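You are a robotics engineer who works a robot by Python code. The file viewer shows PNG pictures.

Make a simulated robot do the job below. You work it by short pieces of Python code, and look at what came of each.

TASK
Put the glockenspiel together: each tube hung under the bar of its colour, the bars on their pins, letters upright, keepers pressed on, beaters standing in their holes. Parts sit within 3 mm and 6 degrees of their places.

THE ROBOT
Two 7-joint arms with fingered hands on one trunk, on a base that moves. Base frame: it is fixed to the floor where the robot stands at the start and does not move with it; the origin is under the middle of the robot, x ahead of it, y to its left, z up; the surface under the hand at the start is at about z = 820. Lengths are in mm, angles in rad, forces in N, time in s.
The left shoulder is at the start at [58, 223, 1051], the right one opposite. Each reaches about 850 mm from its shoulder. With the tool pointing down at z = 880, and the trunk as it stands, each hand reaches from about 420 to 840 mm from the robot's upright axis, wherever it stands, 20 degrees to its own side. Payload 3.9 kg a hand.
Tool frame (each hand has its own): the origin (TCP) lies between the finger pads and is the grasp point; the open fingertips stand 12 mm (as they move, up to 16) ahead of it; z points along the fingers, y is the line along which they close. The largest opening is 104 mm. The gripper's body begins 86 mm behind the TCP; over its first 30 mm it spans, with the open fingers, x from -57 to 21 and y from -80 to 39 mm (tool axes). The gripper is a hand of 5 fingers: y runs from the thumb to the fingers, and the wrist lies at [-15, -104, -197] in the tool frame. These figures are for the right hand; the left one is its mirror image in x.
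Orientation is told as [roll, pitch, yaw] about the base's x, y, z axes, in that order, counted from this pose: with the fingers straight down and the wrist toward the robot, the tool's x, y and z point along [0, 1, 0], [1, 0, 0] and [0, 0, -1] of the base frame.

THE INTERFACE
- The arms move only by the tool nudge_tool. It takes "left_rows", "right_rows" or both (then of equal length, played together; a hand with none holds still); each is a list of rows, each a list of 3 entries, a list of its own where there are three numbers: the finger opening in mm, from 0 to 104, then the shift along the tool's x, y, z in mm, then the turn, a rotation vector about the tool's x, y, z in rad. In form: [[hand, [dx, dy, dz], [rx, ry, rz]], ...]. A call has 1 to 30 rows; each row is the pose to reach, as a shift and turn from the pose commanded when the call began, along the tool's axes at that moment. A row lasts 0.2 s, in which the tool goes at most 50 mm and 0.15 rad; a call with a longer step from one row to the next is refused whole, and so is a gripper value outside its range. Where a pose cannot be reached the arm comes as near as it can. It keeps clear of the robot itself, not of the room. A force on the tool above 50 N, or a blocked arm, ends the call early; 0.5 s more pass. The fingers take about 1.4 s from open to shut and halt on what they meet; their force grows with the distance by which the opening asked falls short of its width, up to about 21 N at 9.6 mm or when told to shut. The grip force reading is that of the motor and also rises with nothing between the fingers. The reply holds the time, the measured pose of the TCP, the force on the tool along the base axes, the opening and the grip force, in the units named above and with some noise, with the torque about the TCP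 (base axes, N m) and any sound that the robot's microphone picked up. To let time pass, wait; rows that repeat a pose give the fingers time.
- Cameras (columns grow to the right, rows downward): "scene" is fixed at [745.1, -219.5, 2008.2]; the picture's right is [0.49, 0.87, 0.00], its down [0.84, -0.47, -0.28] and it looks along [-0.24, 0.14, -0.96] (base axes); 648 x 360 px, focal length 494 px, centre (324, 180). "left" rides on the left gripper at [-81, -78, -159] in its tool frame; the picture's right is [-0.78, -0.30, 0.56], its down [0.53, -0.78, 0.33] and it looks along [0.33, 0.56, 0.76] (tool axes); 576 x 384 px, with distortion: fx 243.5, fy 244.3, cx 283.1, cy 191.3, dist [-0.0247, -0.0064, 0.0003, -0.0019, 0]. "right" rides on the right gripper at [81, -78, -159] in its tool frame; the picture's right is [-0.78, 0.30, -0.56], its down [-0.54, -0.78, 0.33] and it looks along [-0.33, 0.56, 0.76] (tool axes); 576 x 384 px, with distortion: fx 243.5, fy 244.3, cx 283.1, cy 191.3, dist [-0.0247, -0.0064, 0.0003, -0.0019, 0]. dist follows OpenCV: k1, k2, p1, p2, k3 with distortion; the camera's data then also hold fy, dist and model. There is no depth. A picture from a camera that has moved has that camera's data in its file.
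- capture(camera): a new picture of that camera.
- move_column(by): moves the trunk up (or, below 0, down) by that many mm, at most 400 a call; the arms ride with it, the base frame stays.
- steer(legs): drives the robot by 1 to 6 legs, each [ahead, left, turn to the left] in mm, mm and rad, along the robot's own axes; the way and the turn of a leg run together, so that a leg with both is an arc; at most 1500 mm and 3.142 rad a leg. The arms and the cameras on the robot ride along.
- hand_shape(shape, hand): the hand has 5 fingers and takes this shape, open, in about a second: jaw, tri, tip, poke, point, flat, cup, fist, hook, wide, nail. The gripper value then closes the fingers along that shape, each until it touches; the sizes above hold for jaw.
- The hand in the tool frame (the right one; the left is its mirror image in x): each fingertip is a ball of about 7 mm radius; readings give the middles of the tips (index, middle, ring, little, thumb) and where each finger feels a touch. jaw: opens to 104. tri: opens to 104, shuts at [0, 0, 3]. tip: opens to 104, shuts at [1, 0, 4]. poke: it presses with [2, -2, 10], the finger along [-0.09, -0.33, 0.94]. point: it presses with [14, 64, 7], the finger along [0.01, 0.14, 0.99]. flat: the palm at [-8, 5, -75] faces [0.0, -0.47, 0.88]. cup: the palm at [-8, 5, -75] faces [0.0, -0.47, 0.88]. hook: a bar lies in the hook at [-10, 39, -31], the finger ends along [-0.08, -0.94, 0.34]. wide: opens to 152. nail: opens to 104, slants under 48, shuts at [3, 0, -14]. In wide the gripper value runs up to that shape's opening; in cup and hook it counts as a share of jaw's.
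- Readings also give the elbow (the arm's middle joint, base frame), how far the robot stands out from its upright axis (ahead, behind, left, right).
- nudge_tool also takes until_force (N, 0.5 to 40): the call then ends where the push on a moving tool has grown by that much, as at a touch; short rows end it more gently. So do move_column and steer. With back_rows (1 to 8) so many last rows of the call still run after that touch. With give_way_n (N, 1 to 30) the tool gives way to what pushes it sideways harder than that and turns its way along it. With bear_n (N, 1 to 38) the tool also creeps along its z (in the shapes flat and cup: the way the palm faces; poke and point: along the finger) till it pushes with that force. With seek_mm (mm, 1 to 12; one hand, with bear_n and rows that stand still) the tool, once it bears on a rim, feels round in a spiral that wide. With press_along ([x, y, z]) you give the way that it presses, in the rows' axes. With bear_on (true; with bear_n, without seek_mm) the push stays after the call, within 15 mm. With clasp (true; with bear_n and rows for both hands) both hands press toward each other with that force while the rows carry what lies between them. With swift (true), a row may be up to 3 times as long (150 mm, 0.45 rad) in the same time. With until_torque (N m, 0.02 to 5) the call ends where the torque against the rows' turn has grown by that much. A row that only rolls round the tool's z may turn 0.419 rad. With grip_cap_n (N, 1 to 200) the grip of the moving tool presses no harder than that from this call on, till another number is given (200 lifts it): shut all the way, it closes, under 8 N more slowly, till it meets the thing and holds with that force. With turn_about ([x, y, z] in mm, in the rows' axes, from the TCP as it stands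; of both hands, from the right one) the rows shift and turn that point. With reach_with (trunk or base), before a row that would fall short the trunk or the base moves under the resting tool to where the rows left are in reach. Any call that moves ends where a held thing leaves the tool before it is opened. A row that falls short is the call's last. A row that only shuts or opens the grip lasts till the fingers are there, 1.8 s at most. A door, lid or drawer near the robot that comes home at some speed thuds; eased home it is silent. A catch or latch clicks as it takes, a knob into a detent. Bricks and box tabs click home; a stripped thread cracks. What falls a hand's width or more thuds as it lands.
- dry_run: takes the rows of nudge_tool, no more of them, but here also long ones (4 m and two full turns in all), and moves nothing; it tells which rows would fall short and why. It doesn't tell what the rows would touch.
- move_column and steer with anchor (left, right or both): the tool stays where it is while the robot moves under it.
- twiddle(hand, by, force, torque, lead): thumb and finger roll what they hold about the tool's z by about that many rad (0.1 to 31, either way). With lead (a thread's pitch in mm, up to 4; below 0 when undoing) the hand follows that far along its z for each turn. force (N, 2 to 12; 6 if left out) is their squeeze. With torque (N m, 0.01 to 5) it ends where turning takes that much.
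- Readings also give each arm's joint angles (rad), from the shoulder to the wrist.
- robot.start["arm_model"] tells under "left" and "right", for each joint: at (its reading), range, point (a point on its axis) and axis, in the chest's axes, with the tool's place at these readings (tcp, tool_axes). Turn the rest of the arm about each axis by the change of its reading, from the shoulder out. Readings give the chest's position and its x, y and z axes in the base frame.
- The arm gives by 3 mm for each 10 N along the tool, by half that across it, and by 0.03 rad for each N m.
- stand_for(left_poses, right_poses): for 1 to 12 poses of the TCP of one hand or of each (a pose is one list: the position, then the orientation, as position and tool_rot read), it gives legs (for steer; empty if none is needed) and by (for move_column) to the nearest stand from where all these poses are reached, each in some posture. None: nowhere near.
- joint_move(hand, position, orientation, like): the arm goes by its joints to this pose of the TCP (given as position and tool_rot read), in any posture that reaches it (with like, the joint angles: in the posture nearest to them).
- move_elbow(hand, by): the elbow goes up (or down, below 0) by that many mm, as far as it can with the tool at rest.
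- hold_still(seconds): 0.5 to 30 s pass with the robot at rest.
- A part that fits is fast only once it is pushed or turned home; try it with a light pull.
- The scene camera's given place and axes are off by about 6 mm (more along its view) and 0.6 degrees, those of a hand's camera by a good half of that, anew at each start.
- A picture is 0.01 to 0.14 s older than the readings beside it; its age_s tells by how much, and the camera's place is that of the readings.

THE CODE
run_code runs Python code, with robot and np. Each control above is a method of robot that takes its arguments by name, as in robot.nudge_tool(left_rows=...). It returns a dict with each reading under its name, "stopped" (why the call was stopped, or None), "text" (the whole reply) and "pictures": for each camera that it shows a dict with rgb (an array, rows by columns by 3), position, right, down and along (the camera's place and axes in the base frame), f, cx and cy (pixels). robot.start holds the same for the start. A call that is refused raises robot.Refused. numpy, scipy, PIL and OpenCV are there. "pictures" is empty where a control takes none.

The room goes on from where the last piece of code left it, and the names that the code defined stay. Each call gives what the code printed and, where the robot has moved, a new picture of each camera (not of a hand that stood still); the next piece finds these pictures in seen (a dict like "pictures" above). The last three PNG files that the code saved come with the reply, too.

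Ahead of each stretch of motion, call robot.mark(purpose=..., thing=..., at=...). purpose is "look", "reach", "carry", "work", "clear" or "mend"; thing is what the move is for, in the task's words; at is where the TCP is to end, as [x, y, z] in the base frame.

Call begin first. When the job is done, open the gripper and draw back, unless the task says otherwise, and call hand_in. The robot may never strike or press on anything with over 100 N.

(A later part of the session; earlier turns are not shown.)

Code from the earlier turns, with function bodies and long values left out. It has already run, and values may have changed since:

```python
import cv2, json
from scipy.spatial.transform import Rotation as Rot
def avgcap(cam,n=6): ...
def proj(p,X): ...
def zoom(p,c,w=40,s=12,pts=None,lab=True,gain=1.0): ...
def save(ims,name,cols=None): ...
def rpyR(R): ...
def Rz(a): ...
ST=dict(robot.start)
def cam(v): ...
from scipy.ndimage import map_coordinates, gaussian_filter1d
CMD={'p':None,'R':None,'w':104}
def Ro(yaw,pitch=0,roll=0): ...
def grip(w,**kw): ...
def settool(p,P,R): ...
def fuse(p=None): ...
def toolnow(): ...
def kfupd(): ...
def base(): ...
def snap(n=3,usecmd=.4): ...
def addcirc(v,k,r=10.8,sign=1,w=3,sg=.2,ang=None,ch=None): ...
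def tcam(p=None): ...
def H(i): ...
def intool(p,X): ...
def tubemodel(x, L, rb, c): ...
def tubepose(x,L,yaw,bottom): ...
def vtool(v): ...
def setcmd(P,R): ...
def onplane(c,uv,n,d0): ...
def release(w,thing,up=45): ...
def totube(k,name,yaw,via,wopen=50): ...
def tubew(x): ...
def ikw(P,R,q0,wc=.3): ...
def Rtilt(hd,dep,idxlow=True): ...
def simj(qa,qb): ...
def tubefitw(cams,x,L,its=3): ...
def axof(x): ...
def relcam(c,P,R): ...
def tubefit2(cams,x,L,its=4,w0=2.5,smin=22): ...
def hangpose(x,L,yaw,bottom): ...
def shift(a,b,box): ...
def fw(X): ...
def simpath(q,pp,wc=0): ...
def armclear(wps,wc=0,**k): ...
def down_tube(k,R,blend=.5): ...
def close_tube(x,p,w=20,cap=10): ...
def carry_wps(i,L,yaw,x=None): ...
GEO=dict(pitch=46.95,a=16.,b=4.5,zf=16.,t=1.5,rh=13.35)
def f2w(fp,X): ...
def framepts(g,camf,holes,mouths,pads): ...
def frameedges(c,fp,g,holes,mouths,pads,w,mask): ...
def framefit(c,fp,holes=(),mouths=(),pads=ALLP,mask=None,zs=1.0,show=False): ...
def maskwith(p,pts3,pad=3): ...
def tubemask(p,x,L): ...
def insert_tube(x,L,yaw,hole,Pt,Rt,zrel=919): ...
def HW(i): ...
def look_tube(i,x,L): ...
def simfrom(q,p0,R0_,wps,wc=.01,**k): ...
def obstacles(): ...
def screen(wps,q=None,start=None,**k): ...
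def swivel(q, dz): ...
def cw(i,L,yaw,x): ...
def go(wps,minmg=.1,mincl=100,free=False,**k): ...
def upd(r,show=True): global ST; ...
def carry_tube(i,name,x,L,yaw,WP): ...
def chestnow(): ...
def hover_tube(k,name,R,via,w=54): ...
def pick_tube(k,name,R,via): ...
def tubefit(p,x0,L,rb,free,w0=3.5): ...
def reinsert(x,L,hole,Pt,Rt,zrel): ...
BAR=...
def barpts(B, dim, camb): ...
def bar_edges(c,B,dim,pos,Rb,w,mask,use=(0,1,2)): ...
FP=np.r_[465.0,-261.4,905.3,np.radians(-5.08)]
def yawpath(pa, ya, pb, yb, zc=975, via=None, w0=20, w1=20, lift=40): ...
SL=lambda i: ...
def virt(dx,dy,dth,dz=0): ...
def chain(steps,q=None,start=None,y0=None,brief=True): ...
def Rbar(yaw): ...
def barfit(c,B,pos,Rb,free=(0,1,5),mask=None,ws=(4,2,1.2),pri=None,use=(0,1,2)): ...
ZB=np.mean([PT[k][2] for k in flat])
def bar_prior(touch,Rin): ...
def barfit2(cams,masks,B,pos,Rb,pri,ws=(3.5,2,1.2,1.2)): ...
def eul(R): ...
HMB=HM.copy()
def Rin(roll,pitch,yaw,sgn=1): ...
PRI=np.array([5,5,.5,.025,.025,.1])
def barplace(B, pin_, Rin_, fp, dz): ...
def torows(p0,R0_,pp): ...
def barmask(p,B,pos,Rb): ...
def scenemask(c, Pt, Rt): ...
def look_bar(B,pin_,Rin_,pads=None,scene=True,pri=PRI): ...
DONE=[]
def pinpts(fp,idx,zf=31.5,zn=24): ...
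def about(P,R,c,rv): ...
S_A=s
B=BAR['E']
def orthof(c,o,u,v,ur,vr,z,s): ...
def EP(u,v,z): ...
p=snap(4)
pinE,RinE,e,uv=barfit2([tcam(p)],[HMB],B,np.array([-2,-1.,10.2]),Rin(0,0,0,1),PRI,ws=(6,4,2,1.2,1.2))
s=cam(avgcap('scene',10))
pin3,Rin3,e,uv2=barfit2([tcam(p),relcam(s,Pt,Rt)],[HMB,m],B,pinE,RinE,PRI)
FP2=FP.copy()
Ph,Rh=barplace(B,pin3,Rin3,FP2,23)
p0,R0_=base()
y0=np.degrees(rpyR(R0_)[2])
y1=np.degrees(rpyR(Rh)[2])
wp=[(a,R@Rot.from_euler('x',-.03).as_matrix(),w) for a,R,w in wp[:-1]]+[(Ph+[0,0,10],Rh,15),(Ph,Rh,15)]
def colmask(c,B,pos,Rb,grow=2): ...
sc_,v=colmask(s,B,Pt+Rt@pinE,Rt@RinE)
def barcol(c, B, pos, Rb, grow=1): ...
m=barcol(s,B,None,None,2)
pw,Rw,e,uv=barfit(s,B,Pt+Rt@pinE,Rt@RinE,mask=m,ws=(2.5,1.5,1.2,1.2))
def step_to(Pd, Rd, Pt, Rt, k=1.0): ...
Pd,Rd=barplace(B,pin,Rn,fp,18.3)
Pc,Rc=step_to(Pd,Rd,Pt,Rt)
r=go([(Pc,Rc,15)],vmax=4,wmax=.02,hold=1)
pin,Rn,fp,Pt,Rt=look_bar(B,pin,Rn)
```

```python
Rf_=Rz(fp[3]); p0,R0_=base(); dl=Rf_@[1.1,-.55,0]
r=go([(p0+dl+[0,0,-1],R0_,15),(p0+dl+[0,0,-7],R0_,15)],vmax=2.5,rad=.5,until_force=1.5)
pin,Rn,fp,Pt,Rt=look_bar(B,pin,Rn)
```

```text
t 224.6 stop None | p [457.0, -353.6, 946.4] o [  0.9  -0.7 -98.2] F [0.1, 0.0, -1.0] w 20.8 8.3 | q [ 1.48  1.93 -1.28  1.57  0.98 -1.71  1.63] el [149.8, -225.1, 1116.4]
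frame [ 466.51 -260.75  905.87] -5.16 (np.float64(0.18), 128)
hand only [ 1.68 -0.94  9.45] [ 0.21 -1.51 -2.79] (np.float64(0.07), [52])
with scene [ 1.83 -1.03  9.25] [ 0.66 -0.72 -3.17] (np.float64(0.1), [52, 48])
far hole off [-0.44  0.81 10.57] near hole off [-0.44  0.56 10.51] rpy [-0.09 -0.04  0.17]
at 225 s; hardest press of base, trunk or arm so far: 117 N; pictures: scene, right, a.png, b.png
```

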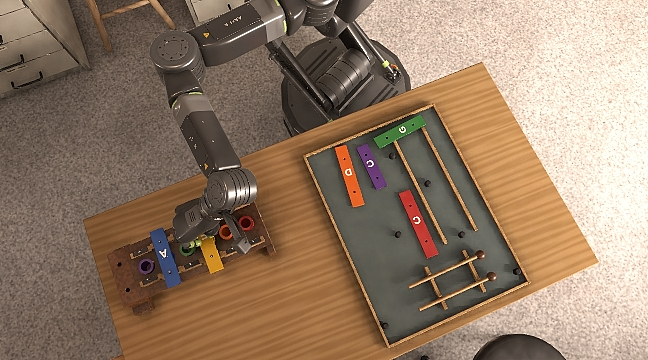

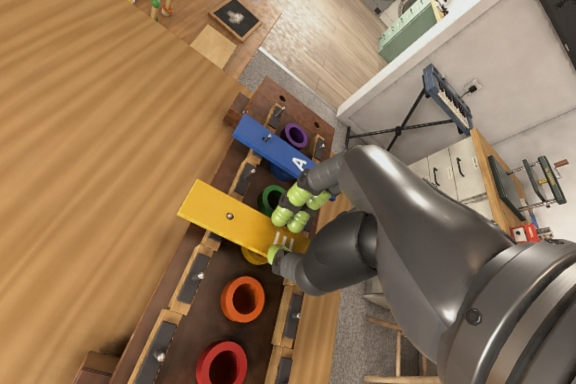

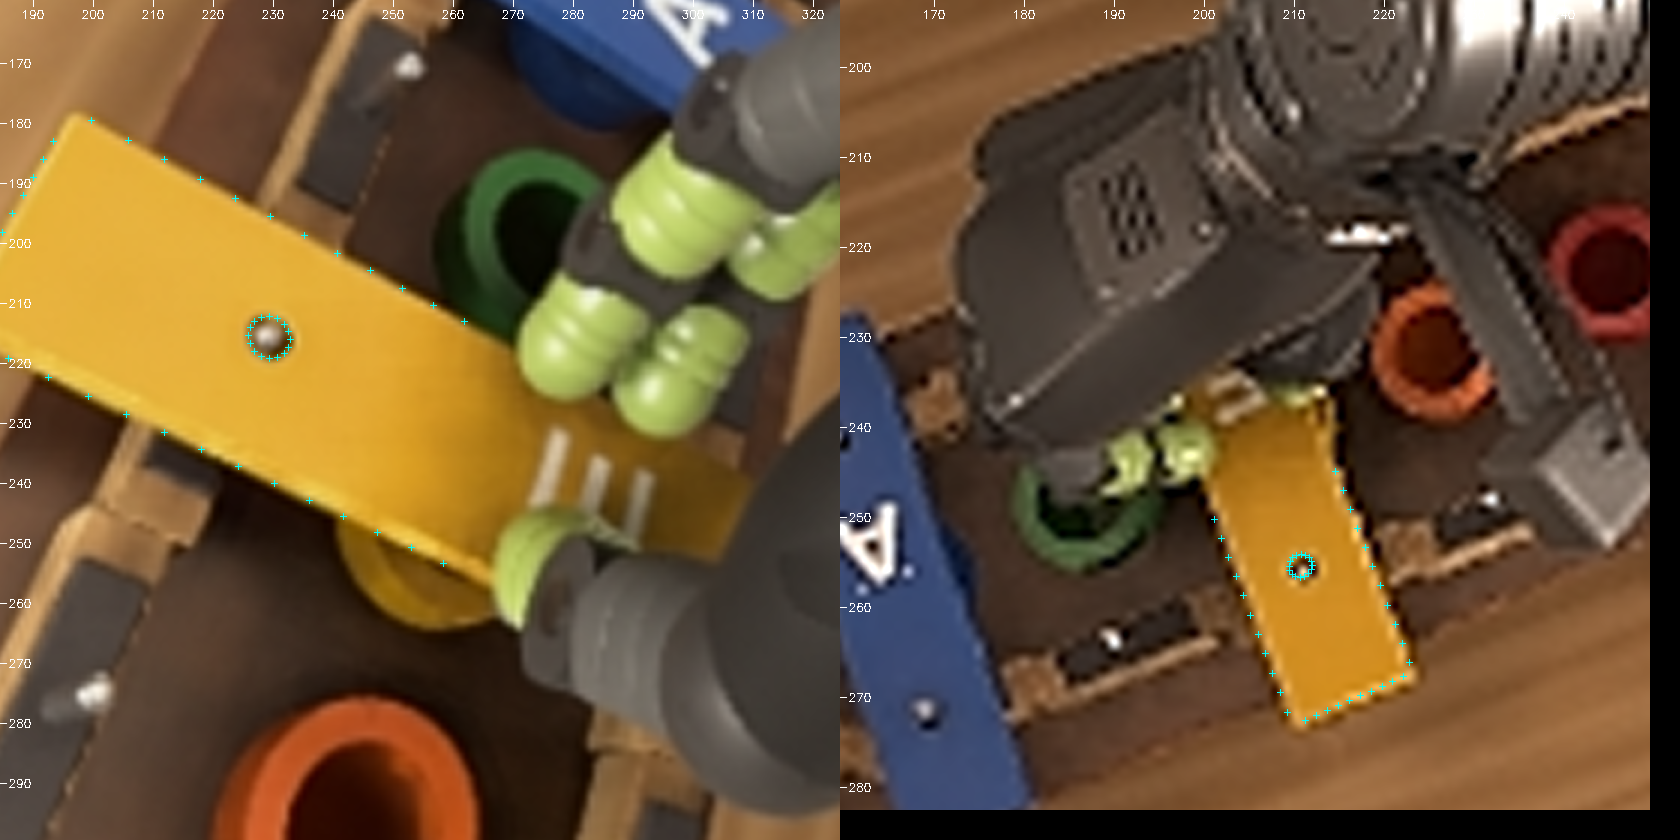

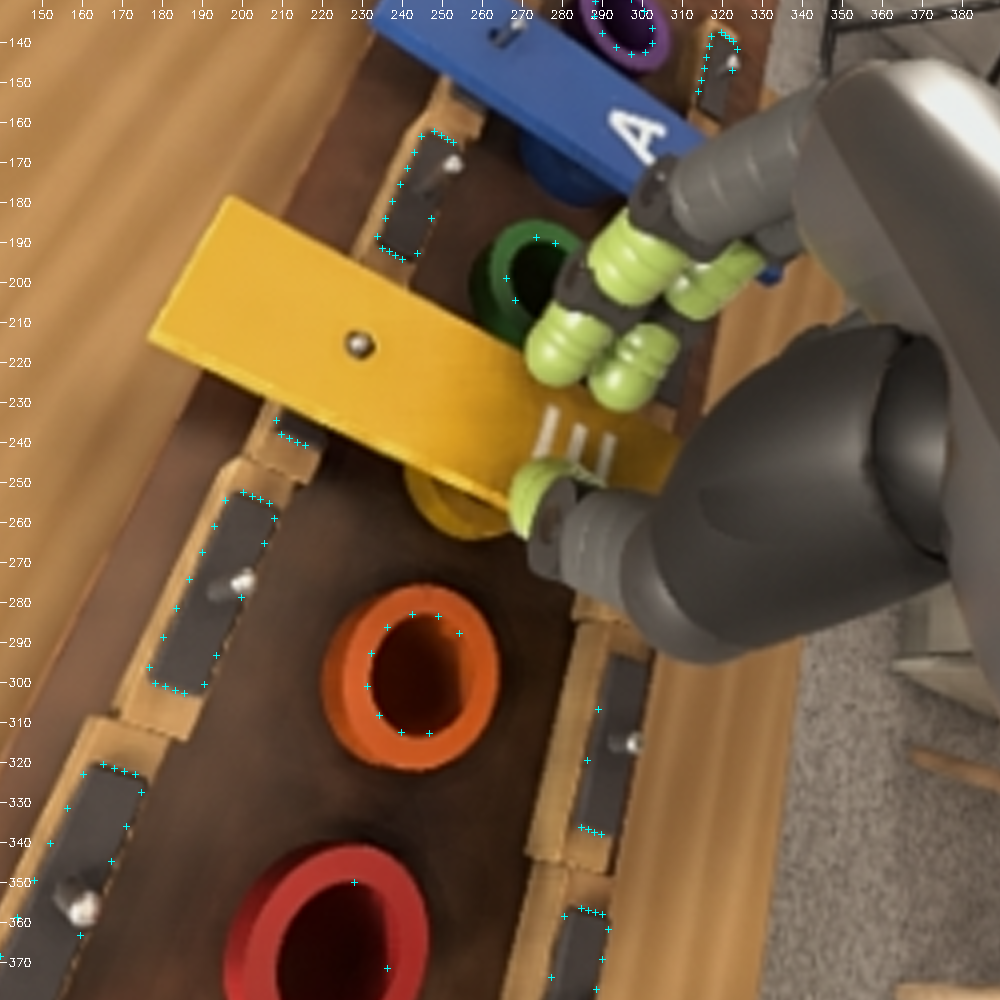

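```python
p0,R0_=base(); dl=Rf_@[.3,-.4,0]
r=go([(p0+dl+[0,0,-1],R0_,15),(p0+dl+[0,0,-7.5],R0_,15)],vmax=2.5,rad=.5,until_force=1.5)
pin,Rn,fp,Pt,Rt=look_bar(B,pin,Rn)
```

```text
t 226.0 stop None | p [455.8, -354.4, 939.1] o [  0.9  -0.7 -98.2] F [-0.5, 0.3, -0.3] w 20.2 8.3 | q [ 1.48  1.94 -1.29  1.57  0.99 -1.7   1.64] el [149.9, -221.5, 1110.9]
frame [ 466.12 -260.58  905.93] -5.15 (np.float64(0.19), 115)
hand only [ 1.61 -1.04  9.23] [ 0.35 -1.44 -2.71] (np.float64(0.07), [50])
with scene [ 1.75 -1.15  9.01] [ 0.67 -0.71 -3.07] (np.float64(0.1), [50, 43])
far hole off [-0.38  0.13  3.8 ] near hole off [-0.38  0.06  3.66] rpy [-0.07 -0.1   0.05]
at 226 s; hardest press of base, trunk or arm so far: 117 N; pictures: scene, right, a.png, b.png
```

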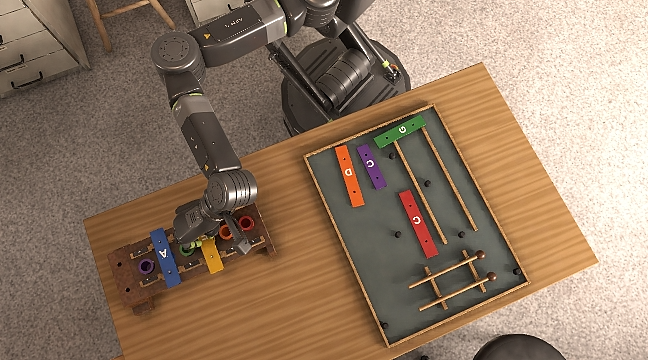

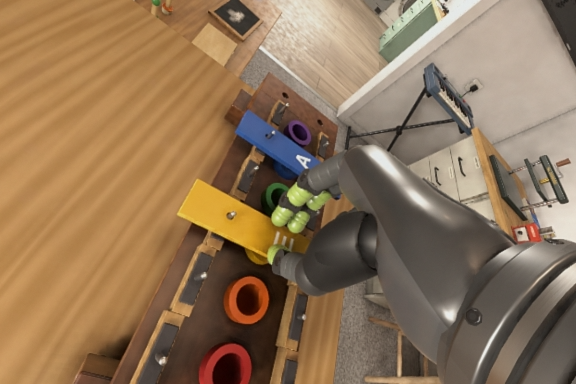

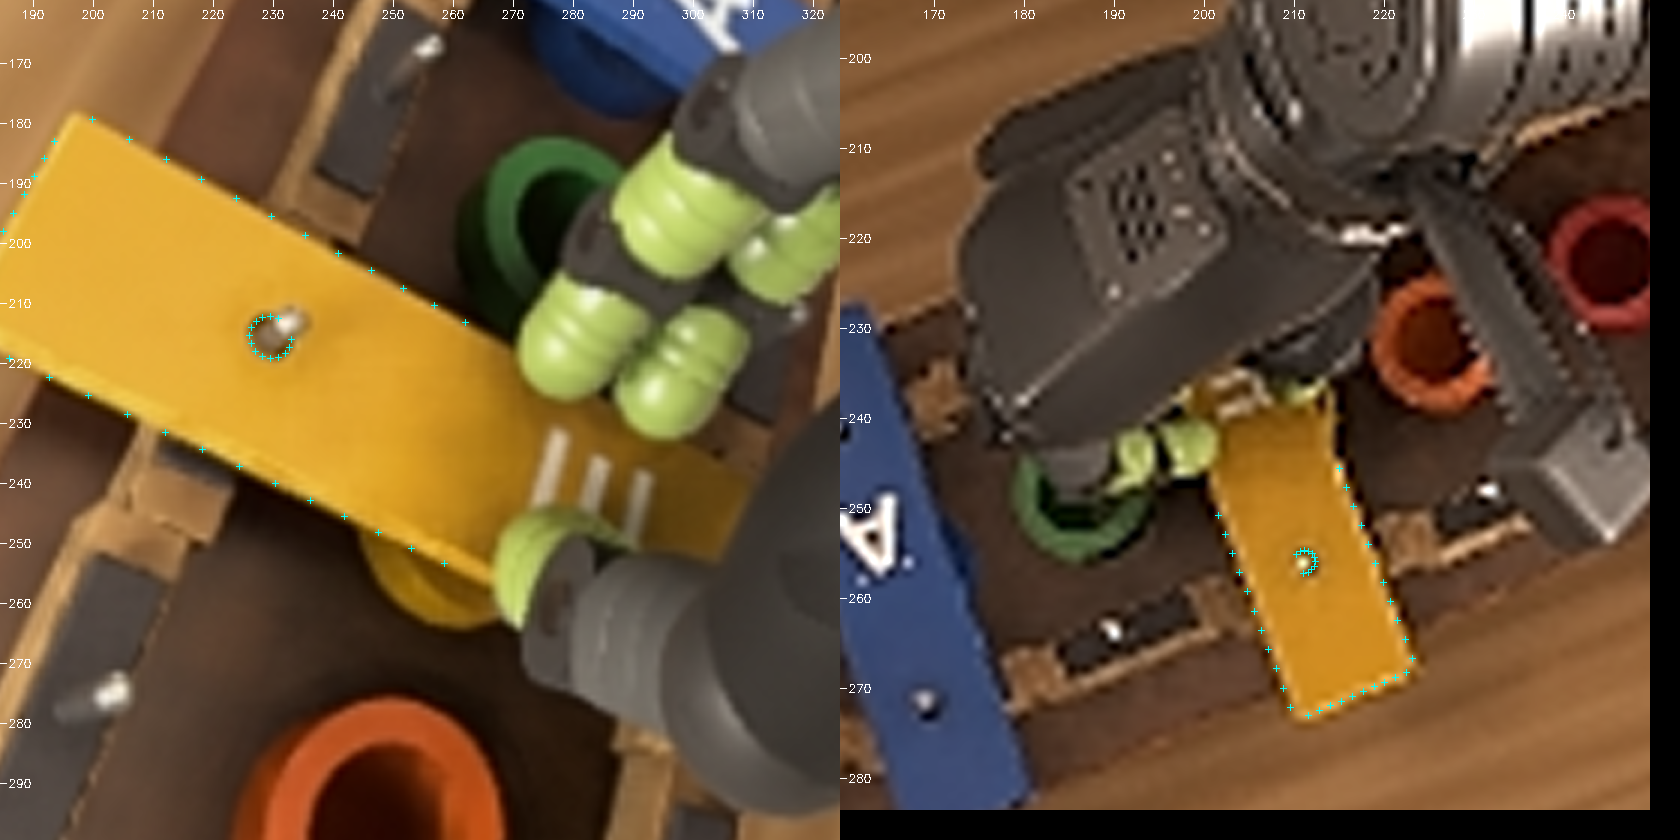

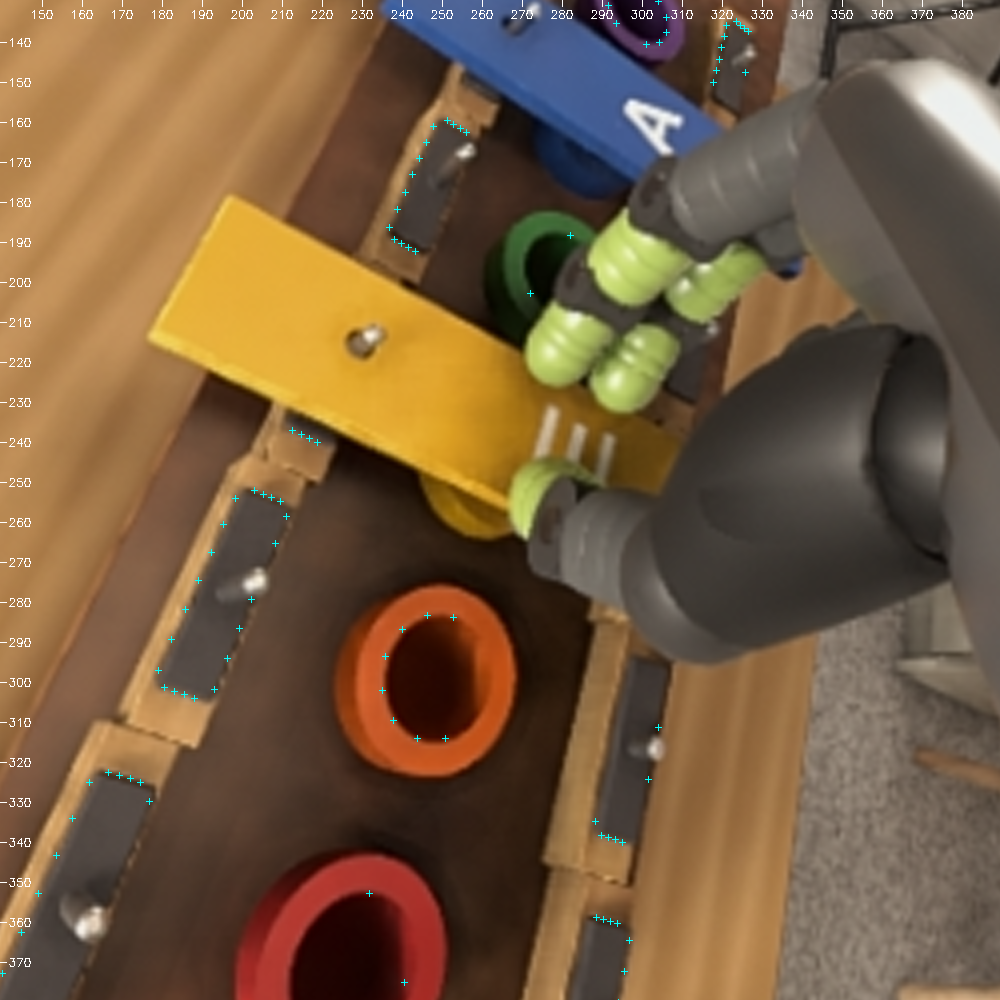

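```python
p0,R0_=base()
r=go([(p0+[0,0,-3.3],R0_,15)],vmax=2.5,until_force=1.5)
p0,R0_=release(31,'yellow E bar',up=30); DONE.append('E')
def slotP(i,z=937): return np.r_[f2w(FP,[0,-GEO['pitch']*(i-1),0])[0][:2],z]
steps=[]
for k,y in (('C',82),('D',76.6),('G',-1),('c',84)):
    Bk=BAR[k]; steps+= [(k+' pick',np.r_[Bk['pos'][:2],842 if k!='G' else 850],y,None),(k+' put',slotP(Bk['slot']),85,None)]
print('here'); chain(steps)
for dx,dy,dth,dz in ((-25,-300,-.15,0),(-25,-330,-.15,0),(-25,-300,-.15,15),(-15,-200,-.1,0),(-25,-300,0,0),(-20,-250,0,0)):
    q,p_,y=chain(steps[:1]); 
    CHOV,st=virt(dx,dy,dth,dz); 
    b=np.r_[ST['robot x, y, heading'][:2],0]; pst=Rz(dth)@(np.r_[p_[:2],975]-b)+b+[dx,dy,dz]
    CHOV=None; q=screen([(np.r_[p_[:2],975],Ro(y),20)],q=q,start=(p_,Ro(y)))['q']; CHOV,_=virt(dx,dy,dth,dz)
    print(dx,dy,dth,dz,pst.round()); chain(steps[1:],q=q,start=(pst,Ro(y+np.degrees(dth)))); CHOV=None
```

```text
t 226.9 stop None | p [456.8, -355.1, 937.5] o [  0.9  -0.6 -98.1] F [0.8, 0.4, -1.1] w 20.1 8.4 | q [ 1.48  1.94 -1.3   1.57  0.99 -1.7   1.64] el [149.9, -221.5, 1110.9]
t 227.9 stop None | p [456.8, -354.9, 937.3] o [  0.9  -0.7 -98.2] F [-0.6, -0.4, 0.0] w 30.4 0.0 | q [ 1.48  1.94 -1.3   1.57  0.99 -1.7   1.64] el [149.9, -221.5, 1110.9]
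here
   C pick: cl172/172 mg0.25(j6) | C put: cl176/176 mg0.07(j6) | D pick: cl256/177 mg0.06(j6) | D put: cl225/189 mg0.00(j6) | G pick: cl116/121 mg0.00(j4) | G put: cl122/122 mg0.00(j4) | c pick: cl156/226 mg0.00(j1) | c put: cl680/446 mg0.00(j1)
   C pick: cl172/172 mg0.25(j6)
-25 -300 -0.15 0 [ 585. -292.  975.]
   C put: cl205/188 mg0.53(j6) | D pick: cl120/107 mg0.57(j4) | D put: cl127/121 mg0.56(j4) | G pick: cl173/173 mg0.26(j6) | G put: cl178/178 mg0.25(j4) | c pick: cl119/113 mg0.41(j6) | c put: cl128/124 mg0.23(j6)
   C pick: cl172/172 mg0.25(j6)
-25 -330 -0.15 0 [ 585. -322.  975.]
   C put: cl203/185 mg0.53(j6) | D pick: cl113/106 mg0.59(j4) | D put: cl121/119 mg0.58(j4) | G pick: cl179/179 mg0.29(j6) | G put: cl183/183 mg0.28(j4) | c pick: cl119/114 mg0.46(j6) | c put: cl129/126 mg0.29(j6)
   C pick: cl172/172 mg0.25(j6)
-25 -300 -0.15 15 [ 585. -292.  990.]
   C put: cl219/193 mg0.54(j6) | D pick: cl131/113 mg0.59(j4) | D put: cl138/127 mg0.58(j4) | G pick: cl175/175 mg0.27(j6) | G put: cl178/178 mg0.26(j4) | c pick: cl129/120 mg0.45(j6) | c put: cl139/133 mg0.27(j6)
   C pick: cl172/172 mg0.25(j6)
-15 -200 -0.1 0 [ 609. -162.  975.]
   C put: cl189/180 mg0.47(j6) | D pick: cl157/122 mg0.44(j4) | D put: cl162/134 mg0.41(j6) | G pick: cl143/143 mg0.12(j6) | G put: cl152/152 mg0.11(j4) | c pick: cl128/117 mg0.21(j6) | c put: cl135/127 mg0.00(j6)
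   C pick: cl172/172 mg0.25(j6)
-25 -300 0 0 [ 622. -200.  975.]
   C put: cl171/171 mg0.53(j6) | D pick: cl113/107 mg0.44(j4) | D put: cl121/119 mg0.43(j4) | G pick: cl153/152 mg0.13(j6) | G put: cl160/159 mg0.13(j6) | c pick: cl111/108 mg0.40(j6) | c put: cl119/118 mg0.23(j6)
   C pick: cl172/172 mg0.25(j6)
-20 -250 0 0 [ 627. -150.  975.]
   C put: cl171/170 mg0.52(j6) | D pick: cl134/114 mg0.40(j4) | D put: cl139/126 mg0.39(j4) | G pick: cl137/137 mg0.06(j6) | G put: cl145/145 mg0.06(j6) | c pick: cl113/108 mg0.31(j6) | c put: cl121/119 mg0.12(j6)
at 228 s; hardest press of base, trunk or arm so far: 117 N; pictures: scene, right
```

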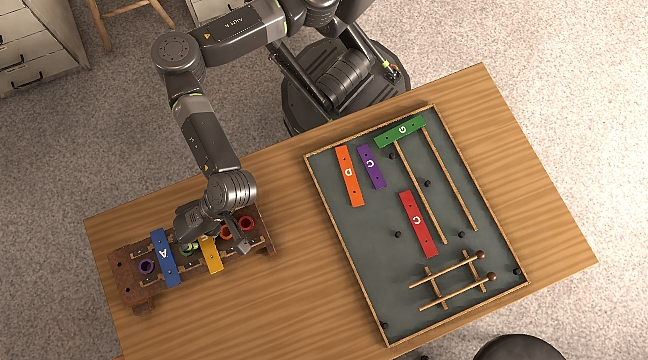

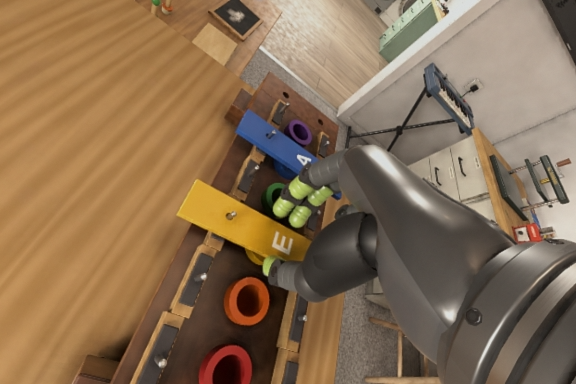

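```python
RX=-.04
def pickbar_hover(k,yaw,via,lift=30,w=38,z=None,w0=31):
    global B
    B=BAR[k]; p0,R0_=base(); y0=np.degrees(rpyR(R0_)[2]); z=ZB if z is None else z
    Pe=np.r_[B['pos'][:2],z+6+24]
    wp=yawpath(p0,y0,Pe+[0,0,28],yaw,via=via,w0=w0,w1=w,lift=lift); wp[0]=(wp[0][0],R0_,w0); wp[-1]=(wp[-1][0],Rbar(yaw),w); wp+=[(Pe,Rbar(yaw),w)]
    return wp
def see_bar(z=None,sgn=-1):
    z=ZB if z is None else z
    p=snap(4); Pt,Rt=p['tool']; Rb=Rz(np.radians(B['ang'])); pos=np.r_[B['pos'][:2],z]
    pw,Rw,e,uv=barfit(cam(p),B,pos,Rb); ang=np.degrees(np.arctan2(Rw[1,0],Rw[0,0])); print('bar',pw.round(2),round(ang,2),e,'tool',Pt.round(2),'in tool',((pw-Pt)@Rt).round(2))
    save([zoom(p,(265,230),110,4,pts=uv)],'a.png'); return pw,ang,Pt,Rt
wp=pickbar_hover('C',82,[560,-130,982],lift=36); print(screen(wp))
robot.mark(purpose='reach',thing='red C bar',at=[646,100,841])
r=go(wp,rad=20,hold=1)
pw,ang,Pt,Rt=see_bar()
s=cam(avgcap('scene',6)); save([zoom(s,proj(s,slotP(4))[0],50,9)],'b.png')
```

```text
{'elbow': 173, 'link': 173, 'mg': np.float64(0.24), 'j': 6, 'err': np.float64(0.0), 'q': array([ 1.41,  1.17, -1.24,  1.29,  2.04, -1.24, -1.07]), 'el': array([ 365., -126., 1050.])}
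t 234.2 stop None | p [648.9, 101.8, 863.8] o [-0.1 -2.2 82. ] F [-0.2, -0.4, -0.6] w 36.4 0.1 | q [ 1.46  1.18 -1.32  1.31  2.07 -1.22 -1.08] el [363.6, -127.5, 1060.0]
bar [646.62 100.63 834.85] -7.92 (np.float64(0.08), 51) tool [647.42 100.71 864.07] in tool [ 0.8  -1.32 29.19]
at 234 s; hardest press of base, trunk or arm so far: 117 N; pictures: scene, right, a.png, b.png
```

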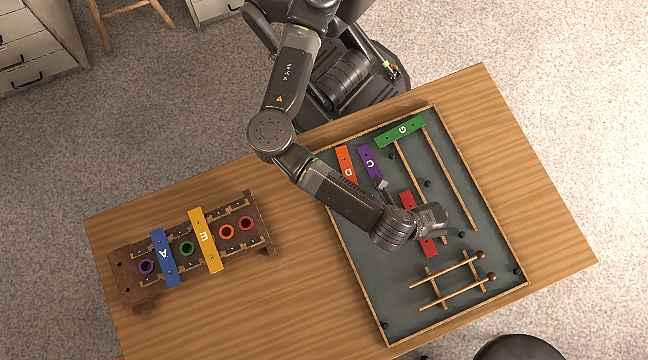

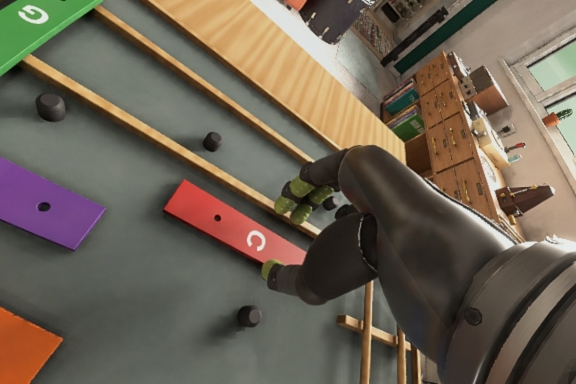

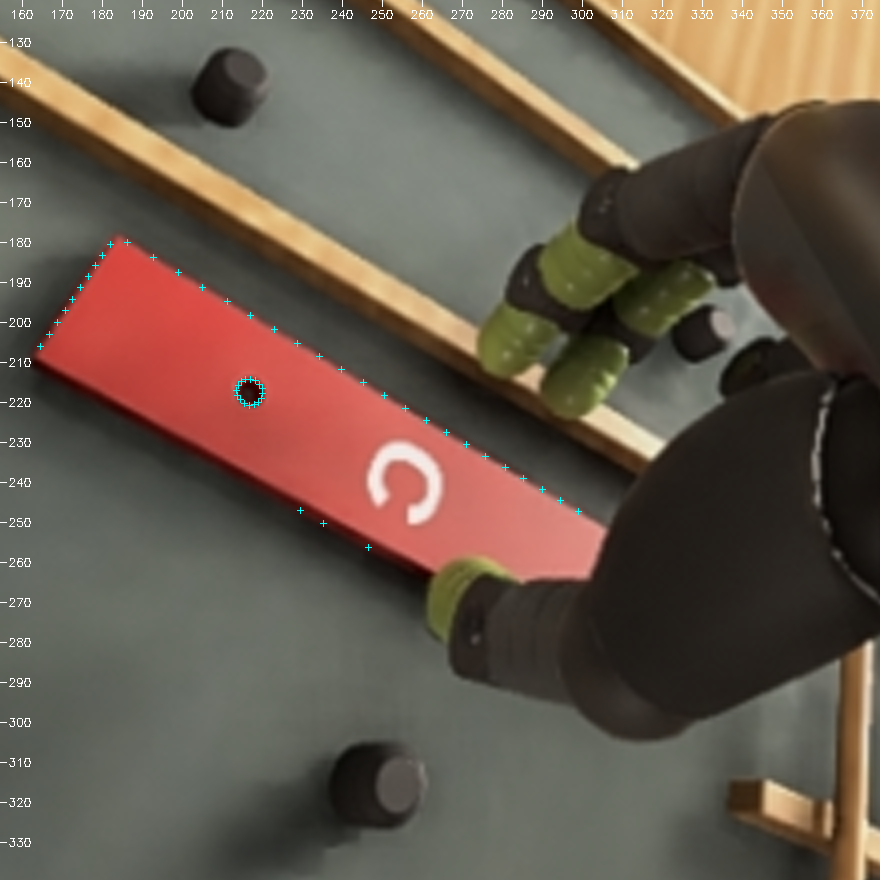

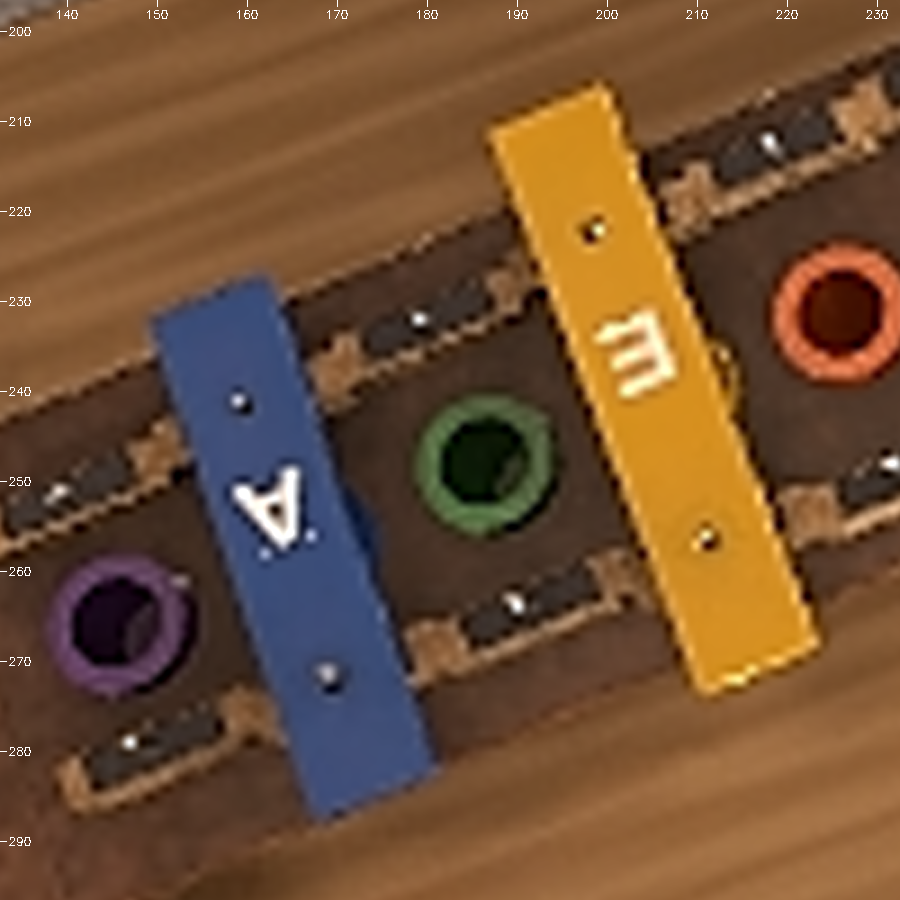

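```python
p=snap(4); a=np.radians(ang); u_=np.array([np.cos(a),np.sin(a),0]); v_=np.array([-np.sin(a),np.cos(a),0])
print(np.array(ST['right_fingertips'])[[0,1,4]])
save([orthof(cam(p),pw,u_,v_,(-70,50),(-70,55),840,6)],'a.png')
```

```text
[[  8.8  25.    3.9]
 [ -8.7  25.6   3.4]
 [  0.2 -26.7   2.8]]
at 234 s; hardest press of base, trunk or arm so far: 117 N; pictures: a.png
```

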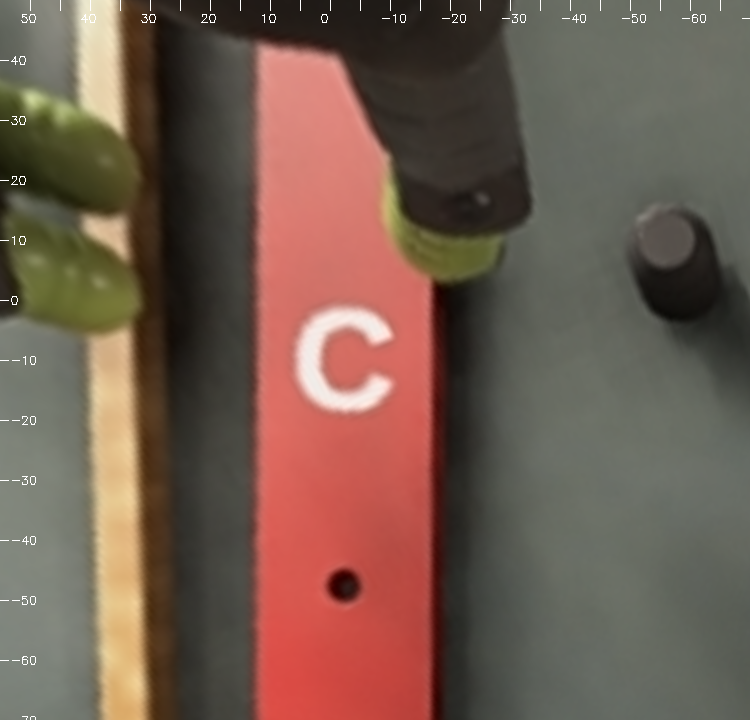

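```python
def take_bar(pw,ang,Pt,Rt,yaw,w=33,dv=0,du=0,zt=840.7,sgn=-1):
    a=np.radians(ang); u_=np.array([np.cos(a),np.sin(a),0]); v_=np.array([-np.sin(a),np.cos(a),0])
    Pd=pw+dv*v_+du*u_; Pd[2]=zt; Pc,Rc=step_to(Pd,Rbar(yaw),Pt,Rt)
    r=go([(Pc+[0,0,11],Rc,w),(Pc+[0,0,-3],Rc,w)],vmax=4.5,rad=2,until_force=2.5)
    r=grip(15,grip_cap_n=8,bear_n=3)
    p0,R0_=base(); robot.mark(purpose='carry',thing=B['name'],at=slotP(B['slot']).round().tolist())
    r=go([(p0+[0,0,24],R0_,15)],vmax=6); print(r['right_fingertips'])
    return inhand(np.array([0,-.5,9.6]),Rin(0,0,0,sgn),first=True)
def inhand(pin,Rn,first=False):
    p=snap(4); Pt,Rt=p['tool']
    pin,Rn,e,uv=barfit2([tcam(p)],[HMB],B,pin,Rn,PRI,ws=(6,4,2,1.2,1.2) if first else (3,2,1.2,1.2)); print('hand',pin.round(2),eul(Rn),e)
    s=cam(avgcap('scene',6)); m=barcol(s,B,None,None,2)
    pw,Rw,e,uv2=barfit(s,B,Pt+Rt@pin,Rt@Rn,mask=m,ws=(2.5,1.5,1.2,1.2)); print('scene',((pw-Pt)@Rt).round(2),eul(Rt.T@Rw),e)
    save([zoom(p,(255,225),90,4,pts=uv[0]),zoom(s,proj(s,Pt+Rt@pin)[0],45,8,pts=uv2 if len(uv2) else None)],'a.png'); return pin,Rn
pin,Rn=take_bar(pw,ang,Pt,Rt,ang+90,dv=-.5)
```

```text
t 236.2 stop stopped in row 8 (right hand): the force on the tool changed by as much as was asked; the commanded pose now lies on the row's line, as far along as the tool got | p [646.5, 100.4, 841.1] o [-0.1 -2.2 81.9] F [0.2, -0.1, 0.0] w 33.2 0.1 | q [ 1.41  1.18 -1.32  1.3   2.07 -1.18 -1.11] el [364.2, -128.5, 1049.5]
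t 237.7 stop None | p [647.8, 100.7, 843.0] o [-0.2 -2.3 81.9] F [-0.2, -2.4, 5.6] w 21.8 5.7 | q [ 1.41  1.18 -1.32  1.3   2.08 -1.18 -1.11] el [364.2, -128.5, 1049.5]
   tips [[9.1, 15.4, 3.8], [-8.7, 16.8, 2.6], [-24.8, -7.2, -59.4], [-35.9, -8.0, -67.0], [0.2, -19.3, 3.2]]
t 239.1 stop stopped in row 5 (right hand): the held thing left the tool; the commanded pose is now the measured one | p [647.4, 101.0, 852.0] o [-0.1 -2.2 82. ] F [-0.5, 0.0, 0.1] w 13.2 7.9 | q [ 1.42  1.18 -1.3   1.3   2.07 -1.2  -1.1 ] el [365.7, -128.2, 1052.9]
Traceback (most recent call last):
  File "code116", line 15, in <module>
    pin,Rn=take_bar(pw,ang,Pt,Rt,ang+90,dv=-.5)
           ~~~~~~~~^^^^^^^^^^^^^^^^^^^^^^^^^^^^
  File "code116", line 7, in take_bar
    r=go([(p0+[0,0,24],R0_,15)],vmax=6); print(r['right_fingertips'])
  File "code64", line 7, in go
    if r['stopped'] and not any(a in k for a in ('until_force','bear_n')): raise RuntimeError('stopped')
                                                                           ^^^^^^^^^^^^^^^^^^^^^^^^^^^^^
RuntimeError: stopped
at 239 s; hardest press of base, trunk or arm so far: 117 N; pictures: scene, right
```

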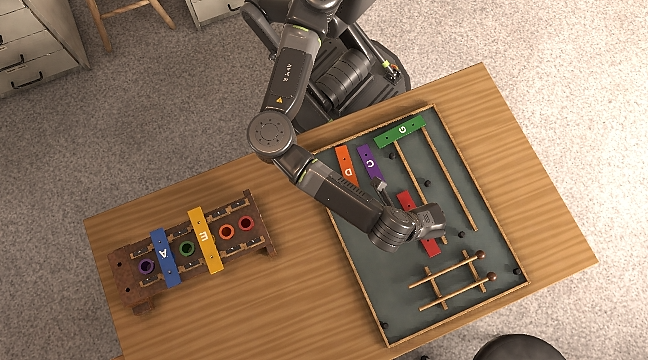

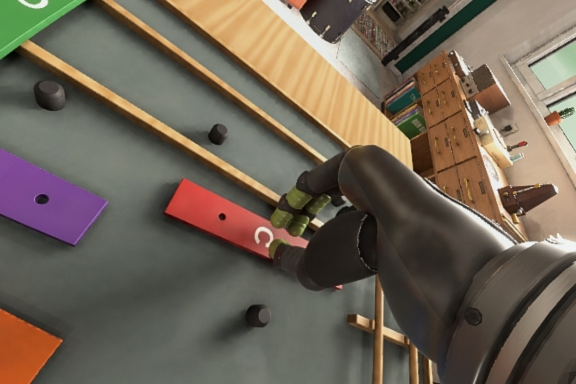

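```python
B['pos']=pw.copy(); B['ang']=ang
pw,ang,Pt,Rt=see_bar(); print(ST['right_fingertips'],ST['right_grip_width'],CMD)
p=snap(4); a=np.radians(ang); u_=np.array([np.cos(a),np.sin(a),0]); v_=np.array([-np.sin(a),np.cos(a),0])
save([orthof(cam(p),pw,u_,v_,(-90,50),(-70,55),840,5),zoom(p,(285,232),35,10,gain=1.6)],'b.png')
```

```text
bar [646.57 101.22 834.85] -2.77 (np.float64(0.06), 49) tool [647.   100.27 851.29] in tool [ 0.56  0.26 16.46]
[[8.7, 11.4, 2.4], [-9.4, 13.3, 2.3], [-25.9, -6.7, -58.5], [-36.0, -8.3, -63.5], [1.0, -10.0, 1.9]] 13.2 {'p': array([646.99735379, 100.26847649, 851.28659819]), 'R': array([[-9.90281164e-01,  1.38955445e-01,  5.88225206e-03],
       [ 1.39078537e-01,  9.89572166e-01,  3.74711657e-02],
       [-6.14090424e-04,  3.79250846e-02, -9.99280397e-01]]), 'w': 15.0}
at 239 s; hardest press of base, trunk or arm so far: 117 N; pictures: a.png, b.png
```

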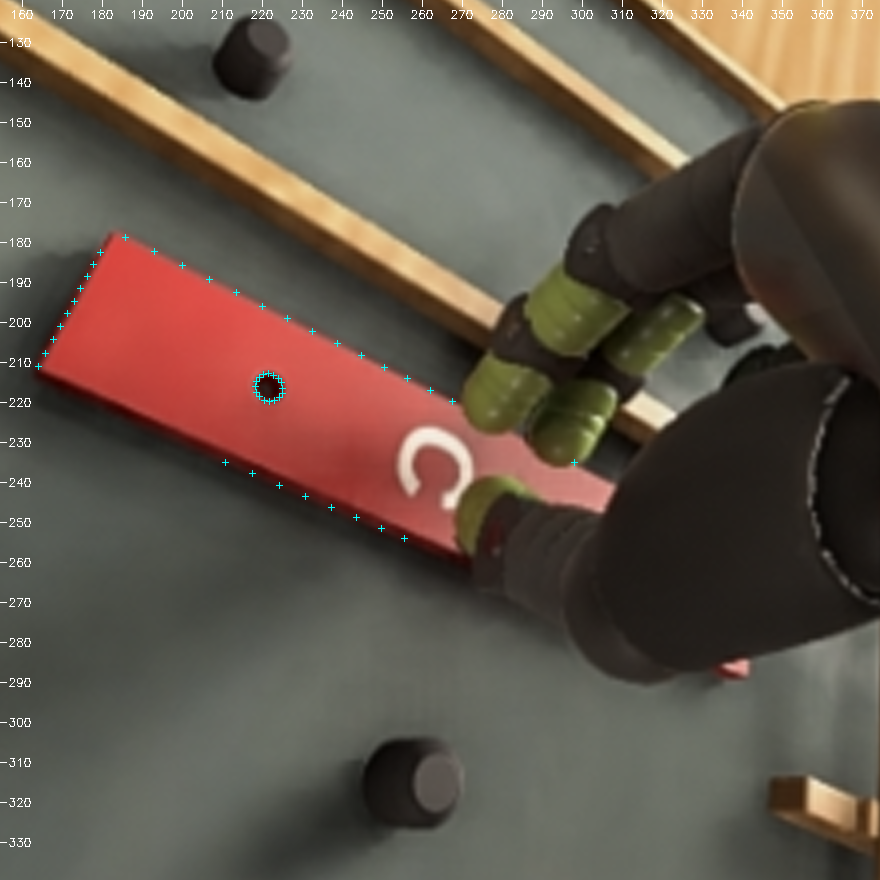

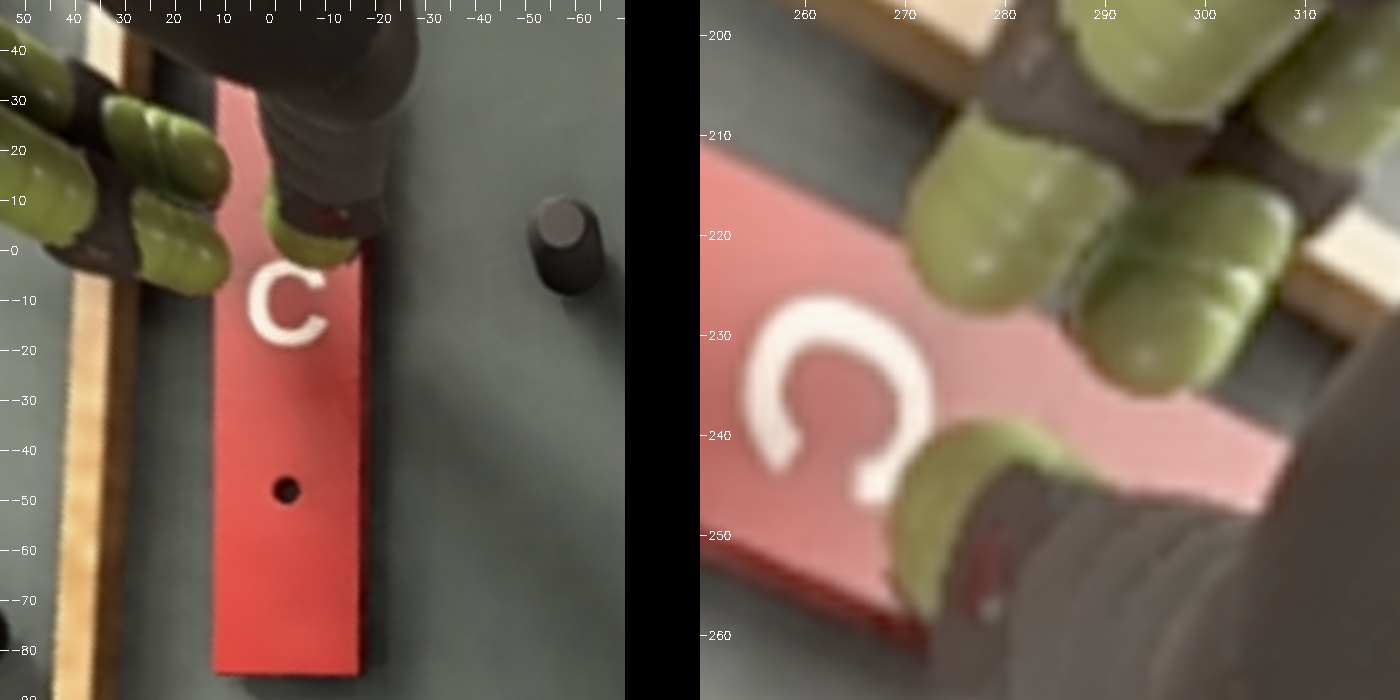

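```python
RX=-.025
robot.mark(purpose='mend',thing='red C bar',at=[647,101,841])
a=np.radians(ang); u_=np.array([np.cos(a),np.sin(a),0]); v_=np.array([-np.sin(a),np.cos(a),0])
Pd=pw-.5*v_; Pd[2]=840.7; Pc,Rc=step_to(Pd,Rbar(ang+90),Pt,Rt)
r=go([(Pc+[0,0,11],Rc,32)],vmax=4,wmax=.04,hold=1)
r=go([(Pc+[0,0,-3],Rc,32)],vmax=4.5,until_force=2.5); print(r['right_fingertips'])
r=grip(15,grip_cap_n=8,bear_n=3)
r=upd(robot.nudge_tool(right_rows=[[15,[0,0,0],[0,0,0]]]*4,bear_n=2)); CMD['p']=None; print(r['right_fingertips'])
p=snap(4); pw_,Rw_,e,uv=barfit(cam(p),B,pw,Rz(a)); print(((pw_-p['tool'][0])@p['tool'][1]).round(2),eul(p['tool'][1].T@Rw_),e)
save([zoom(p,(275,232),45,10,gain=1.5)],'a.png')
print({k:v for k,v in r.items() if 'touch' in k or 'feel' in k}); print(r['text'][:1500])
```

```text
t 240.8 stop None | p [647.2, 101.7, 851.9] o [-0.1 -1.5 87.2] F [0.0, 0.1, -0.2] w 32.8 0.1 | q [ 1.43  1.15 -1.3   1.25  2.07 -1.27 -1.18] el [373.3, -121.1, 1051.3]
t 242.4 stop stopped in row 5 (right hand): the force on the tool changed by as much as was asked; the commanded pose now lies on the row's line, as far along as the tool got | p [646.4, 102.2, 840.9] o [-0.1 -1.5 87.2] F [0.8, -0.8, 0.4] w 33.1 0.1 | q [ 1.41  1.15 -1.29  1.25  2.07 -1.25 -1.2 ] el [376.0, -120.6, 1045.2]
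[[9.1, 22.5, 3.8], [-8.6, 23.3, 3.1], [-24.6, -6.6, -55.5], [-37.3, -8.0, -62.4], [-0.1, -24.0, 2.4]]
t 243.7 stop None | p [646.3, 101.9, 841.2] o [-0.1 -1.5 87.2] F [0.0, -1.0, 3.8] w 25.6 5.0 | q [ 1.4   1.15 -1.29  1.25  2.07 -1.25 -1.2 ] el [376.0, -120.6, 1045.2]
   tips [[8.3, 18.6, 3.5], [-9.4, 19.3, 3.1], [-25.1, -5.9, -60.2], [-35.6, -7.4, -65.5], [-0.3, -18.8, 2.3]]
t 245.0 stop None | p [647.2, 102.1, 843.0] o [ 0.1 -1.6 87. ] F [0.5, 0.2, 4.2] w 20.4 7.6 | q [ 1.41  1.14 -1.29  1.25  2.07 -1.26 -1.19] el [371.9, -118.9, 1045.8]
[[7.7, 14.9, 3.2], [-8.7, 17.8, 2.6], [-24.5, -4.3, -63.6], [-37.1, -5.9, -69.3], [0.1, -15.2, 1.9]]
[ 0.24 -0.78  8.47] [1.6  0.03 0.04] (np.float64(0.09), 47)
{'right_touch': [[9.6, 13.9, 10.5], [-4.8, 14.4, 11.2], None, None, [-1.9, -14.0, 10.1]]}
clock: 245.0
left_position: [470.2, 730.4, 1139.6]
left_tool_rot: [0.001, 0.007, 0.348]
left_force: [0.0, 0.6, 0.6]
left_mean force: [-0.13, -0.08, 0.09]
left_moment: [0.01, -0.01, 0.01]
left_grip_width: 103.6
left_grip_force: 0.1
left_shape: jaw
left_fingertips: [[-5.5, 57.3, 3.1], [11.0, 58.9, 4.3], [27.1, 59.8, 0.0], [43.4, 56.7, -19.2], [-0.3, -58.2, 2.3]]
left_joint angles: [1.656, 0.524, -0.56, 1.463, 0.852, -2.018, 0.463]
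left_elbow: [202.4, 768.9, 1091.5]
right_position: [647.2, 102.1, 843.0]
right_tool_rot: [0.001, -0.028, 1.519]
right_force: [0.5, 0.2, 4.2]
right_mean force: [-0.16, -0.11, 4.5]
right_moment: [-0.02, 0.0, -0.02]
right_grip_width: 20.4
right_grip_force: 7.6
right_shape: tri
right_fingertips: [[7.7, 14.9, 3.2], [-8.7, 17.8, 2.6], [-24.5, -4.3, -63.6], [-37.1, -5.9, -69.3], [0.1, -15.2, 1.9]]
right_touch: [[9.6, 13.9, 10.5], [-4.8, 14.4, 11.2], -, -, [-1.9, -14.0, 10.1]]
right_joint angles: [1.41, 1.145, -1.29, 1.246, 2.072, -1.258, -1.192]
right_elbow: [371.9, -118.9, 1045.8]
right joints allow a turn about the tool's z of: [4.014, -1.745]
trunk travel left (down, up): [-206.0, 186.0]
robot x, y, heading: [11.7, 297.8, 0.35]
stands out: [651.0, 412.0, 455.0, 580.0]
chest position: [23.8, 301.6, 1090.0]
chest axes: [[0.9327, 0.3383, -0.1252], [-0.3409, 0.9401, 0.0007], [0.1179, 0.042, 0.9921]]
hardest press of base, trunk or arm so far: 117 N
stops so far: 2
at 245 s; hardest press of base, trunk or arm so far: 117 N; pictures: scene, right, a.png
```

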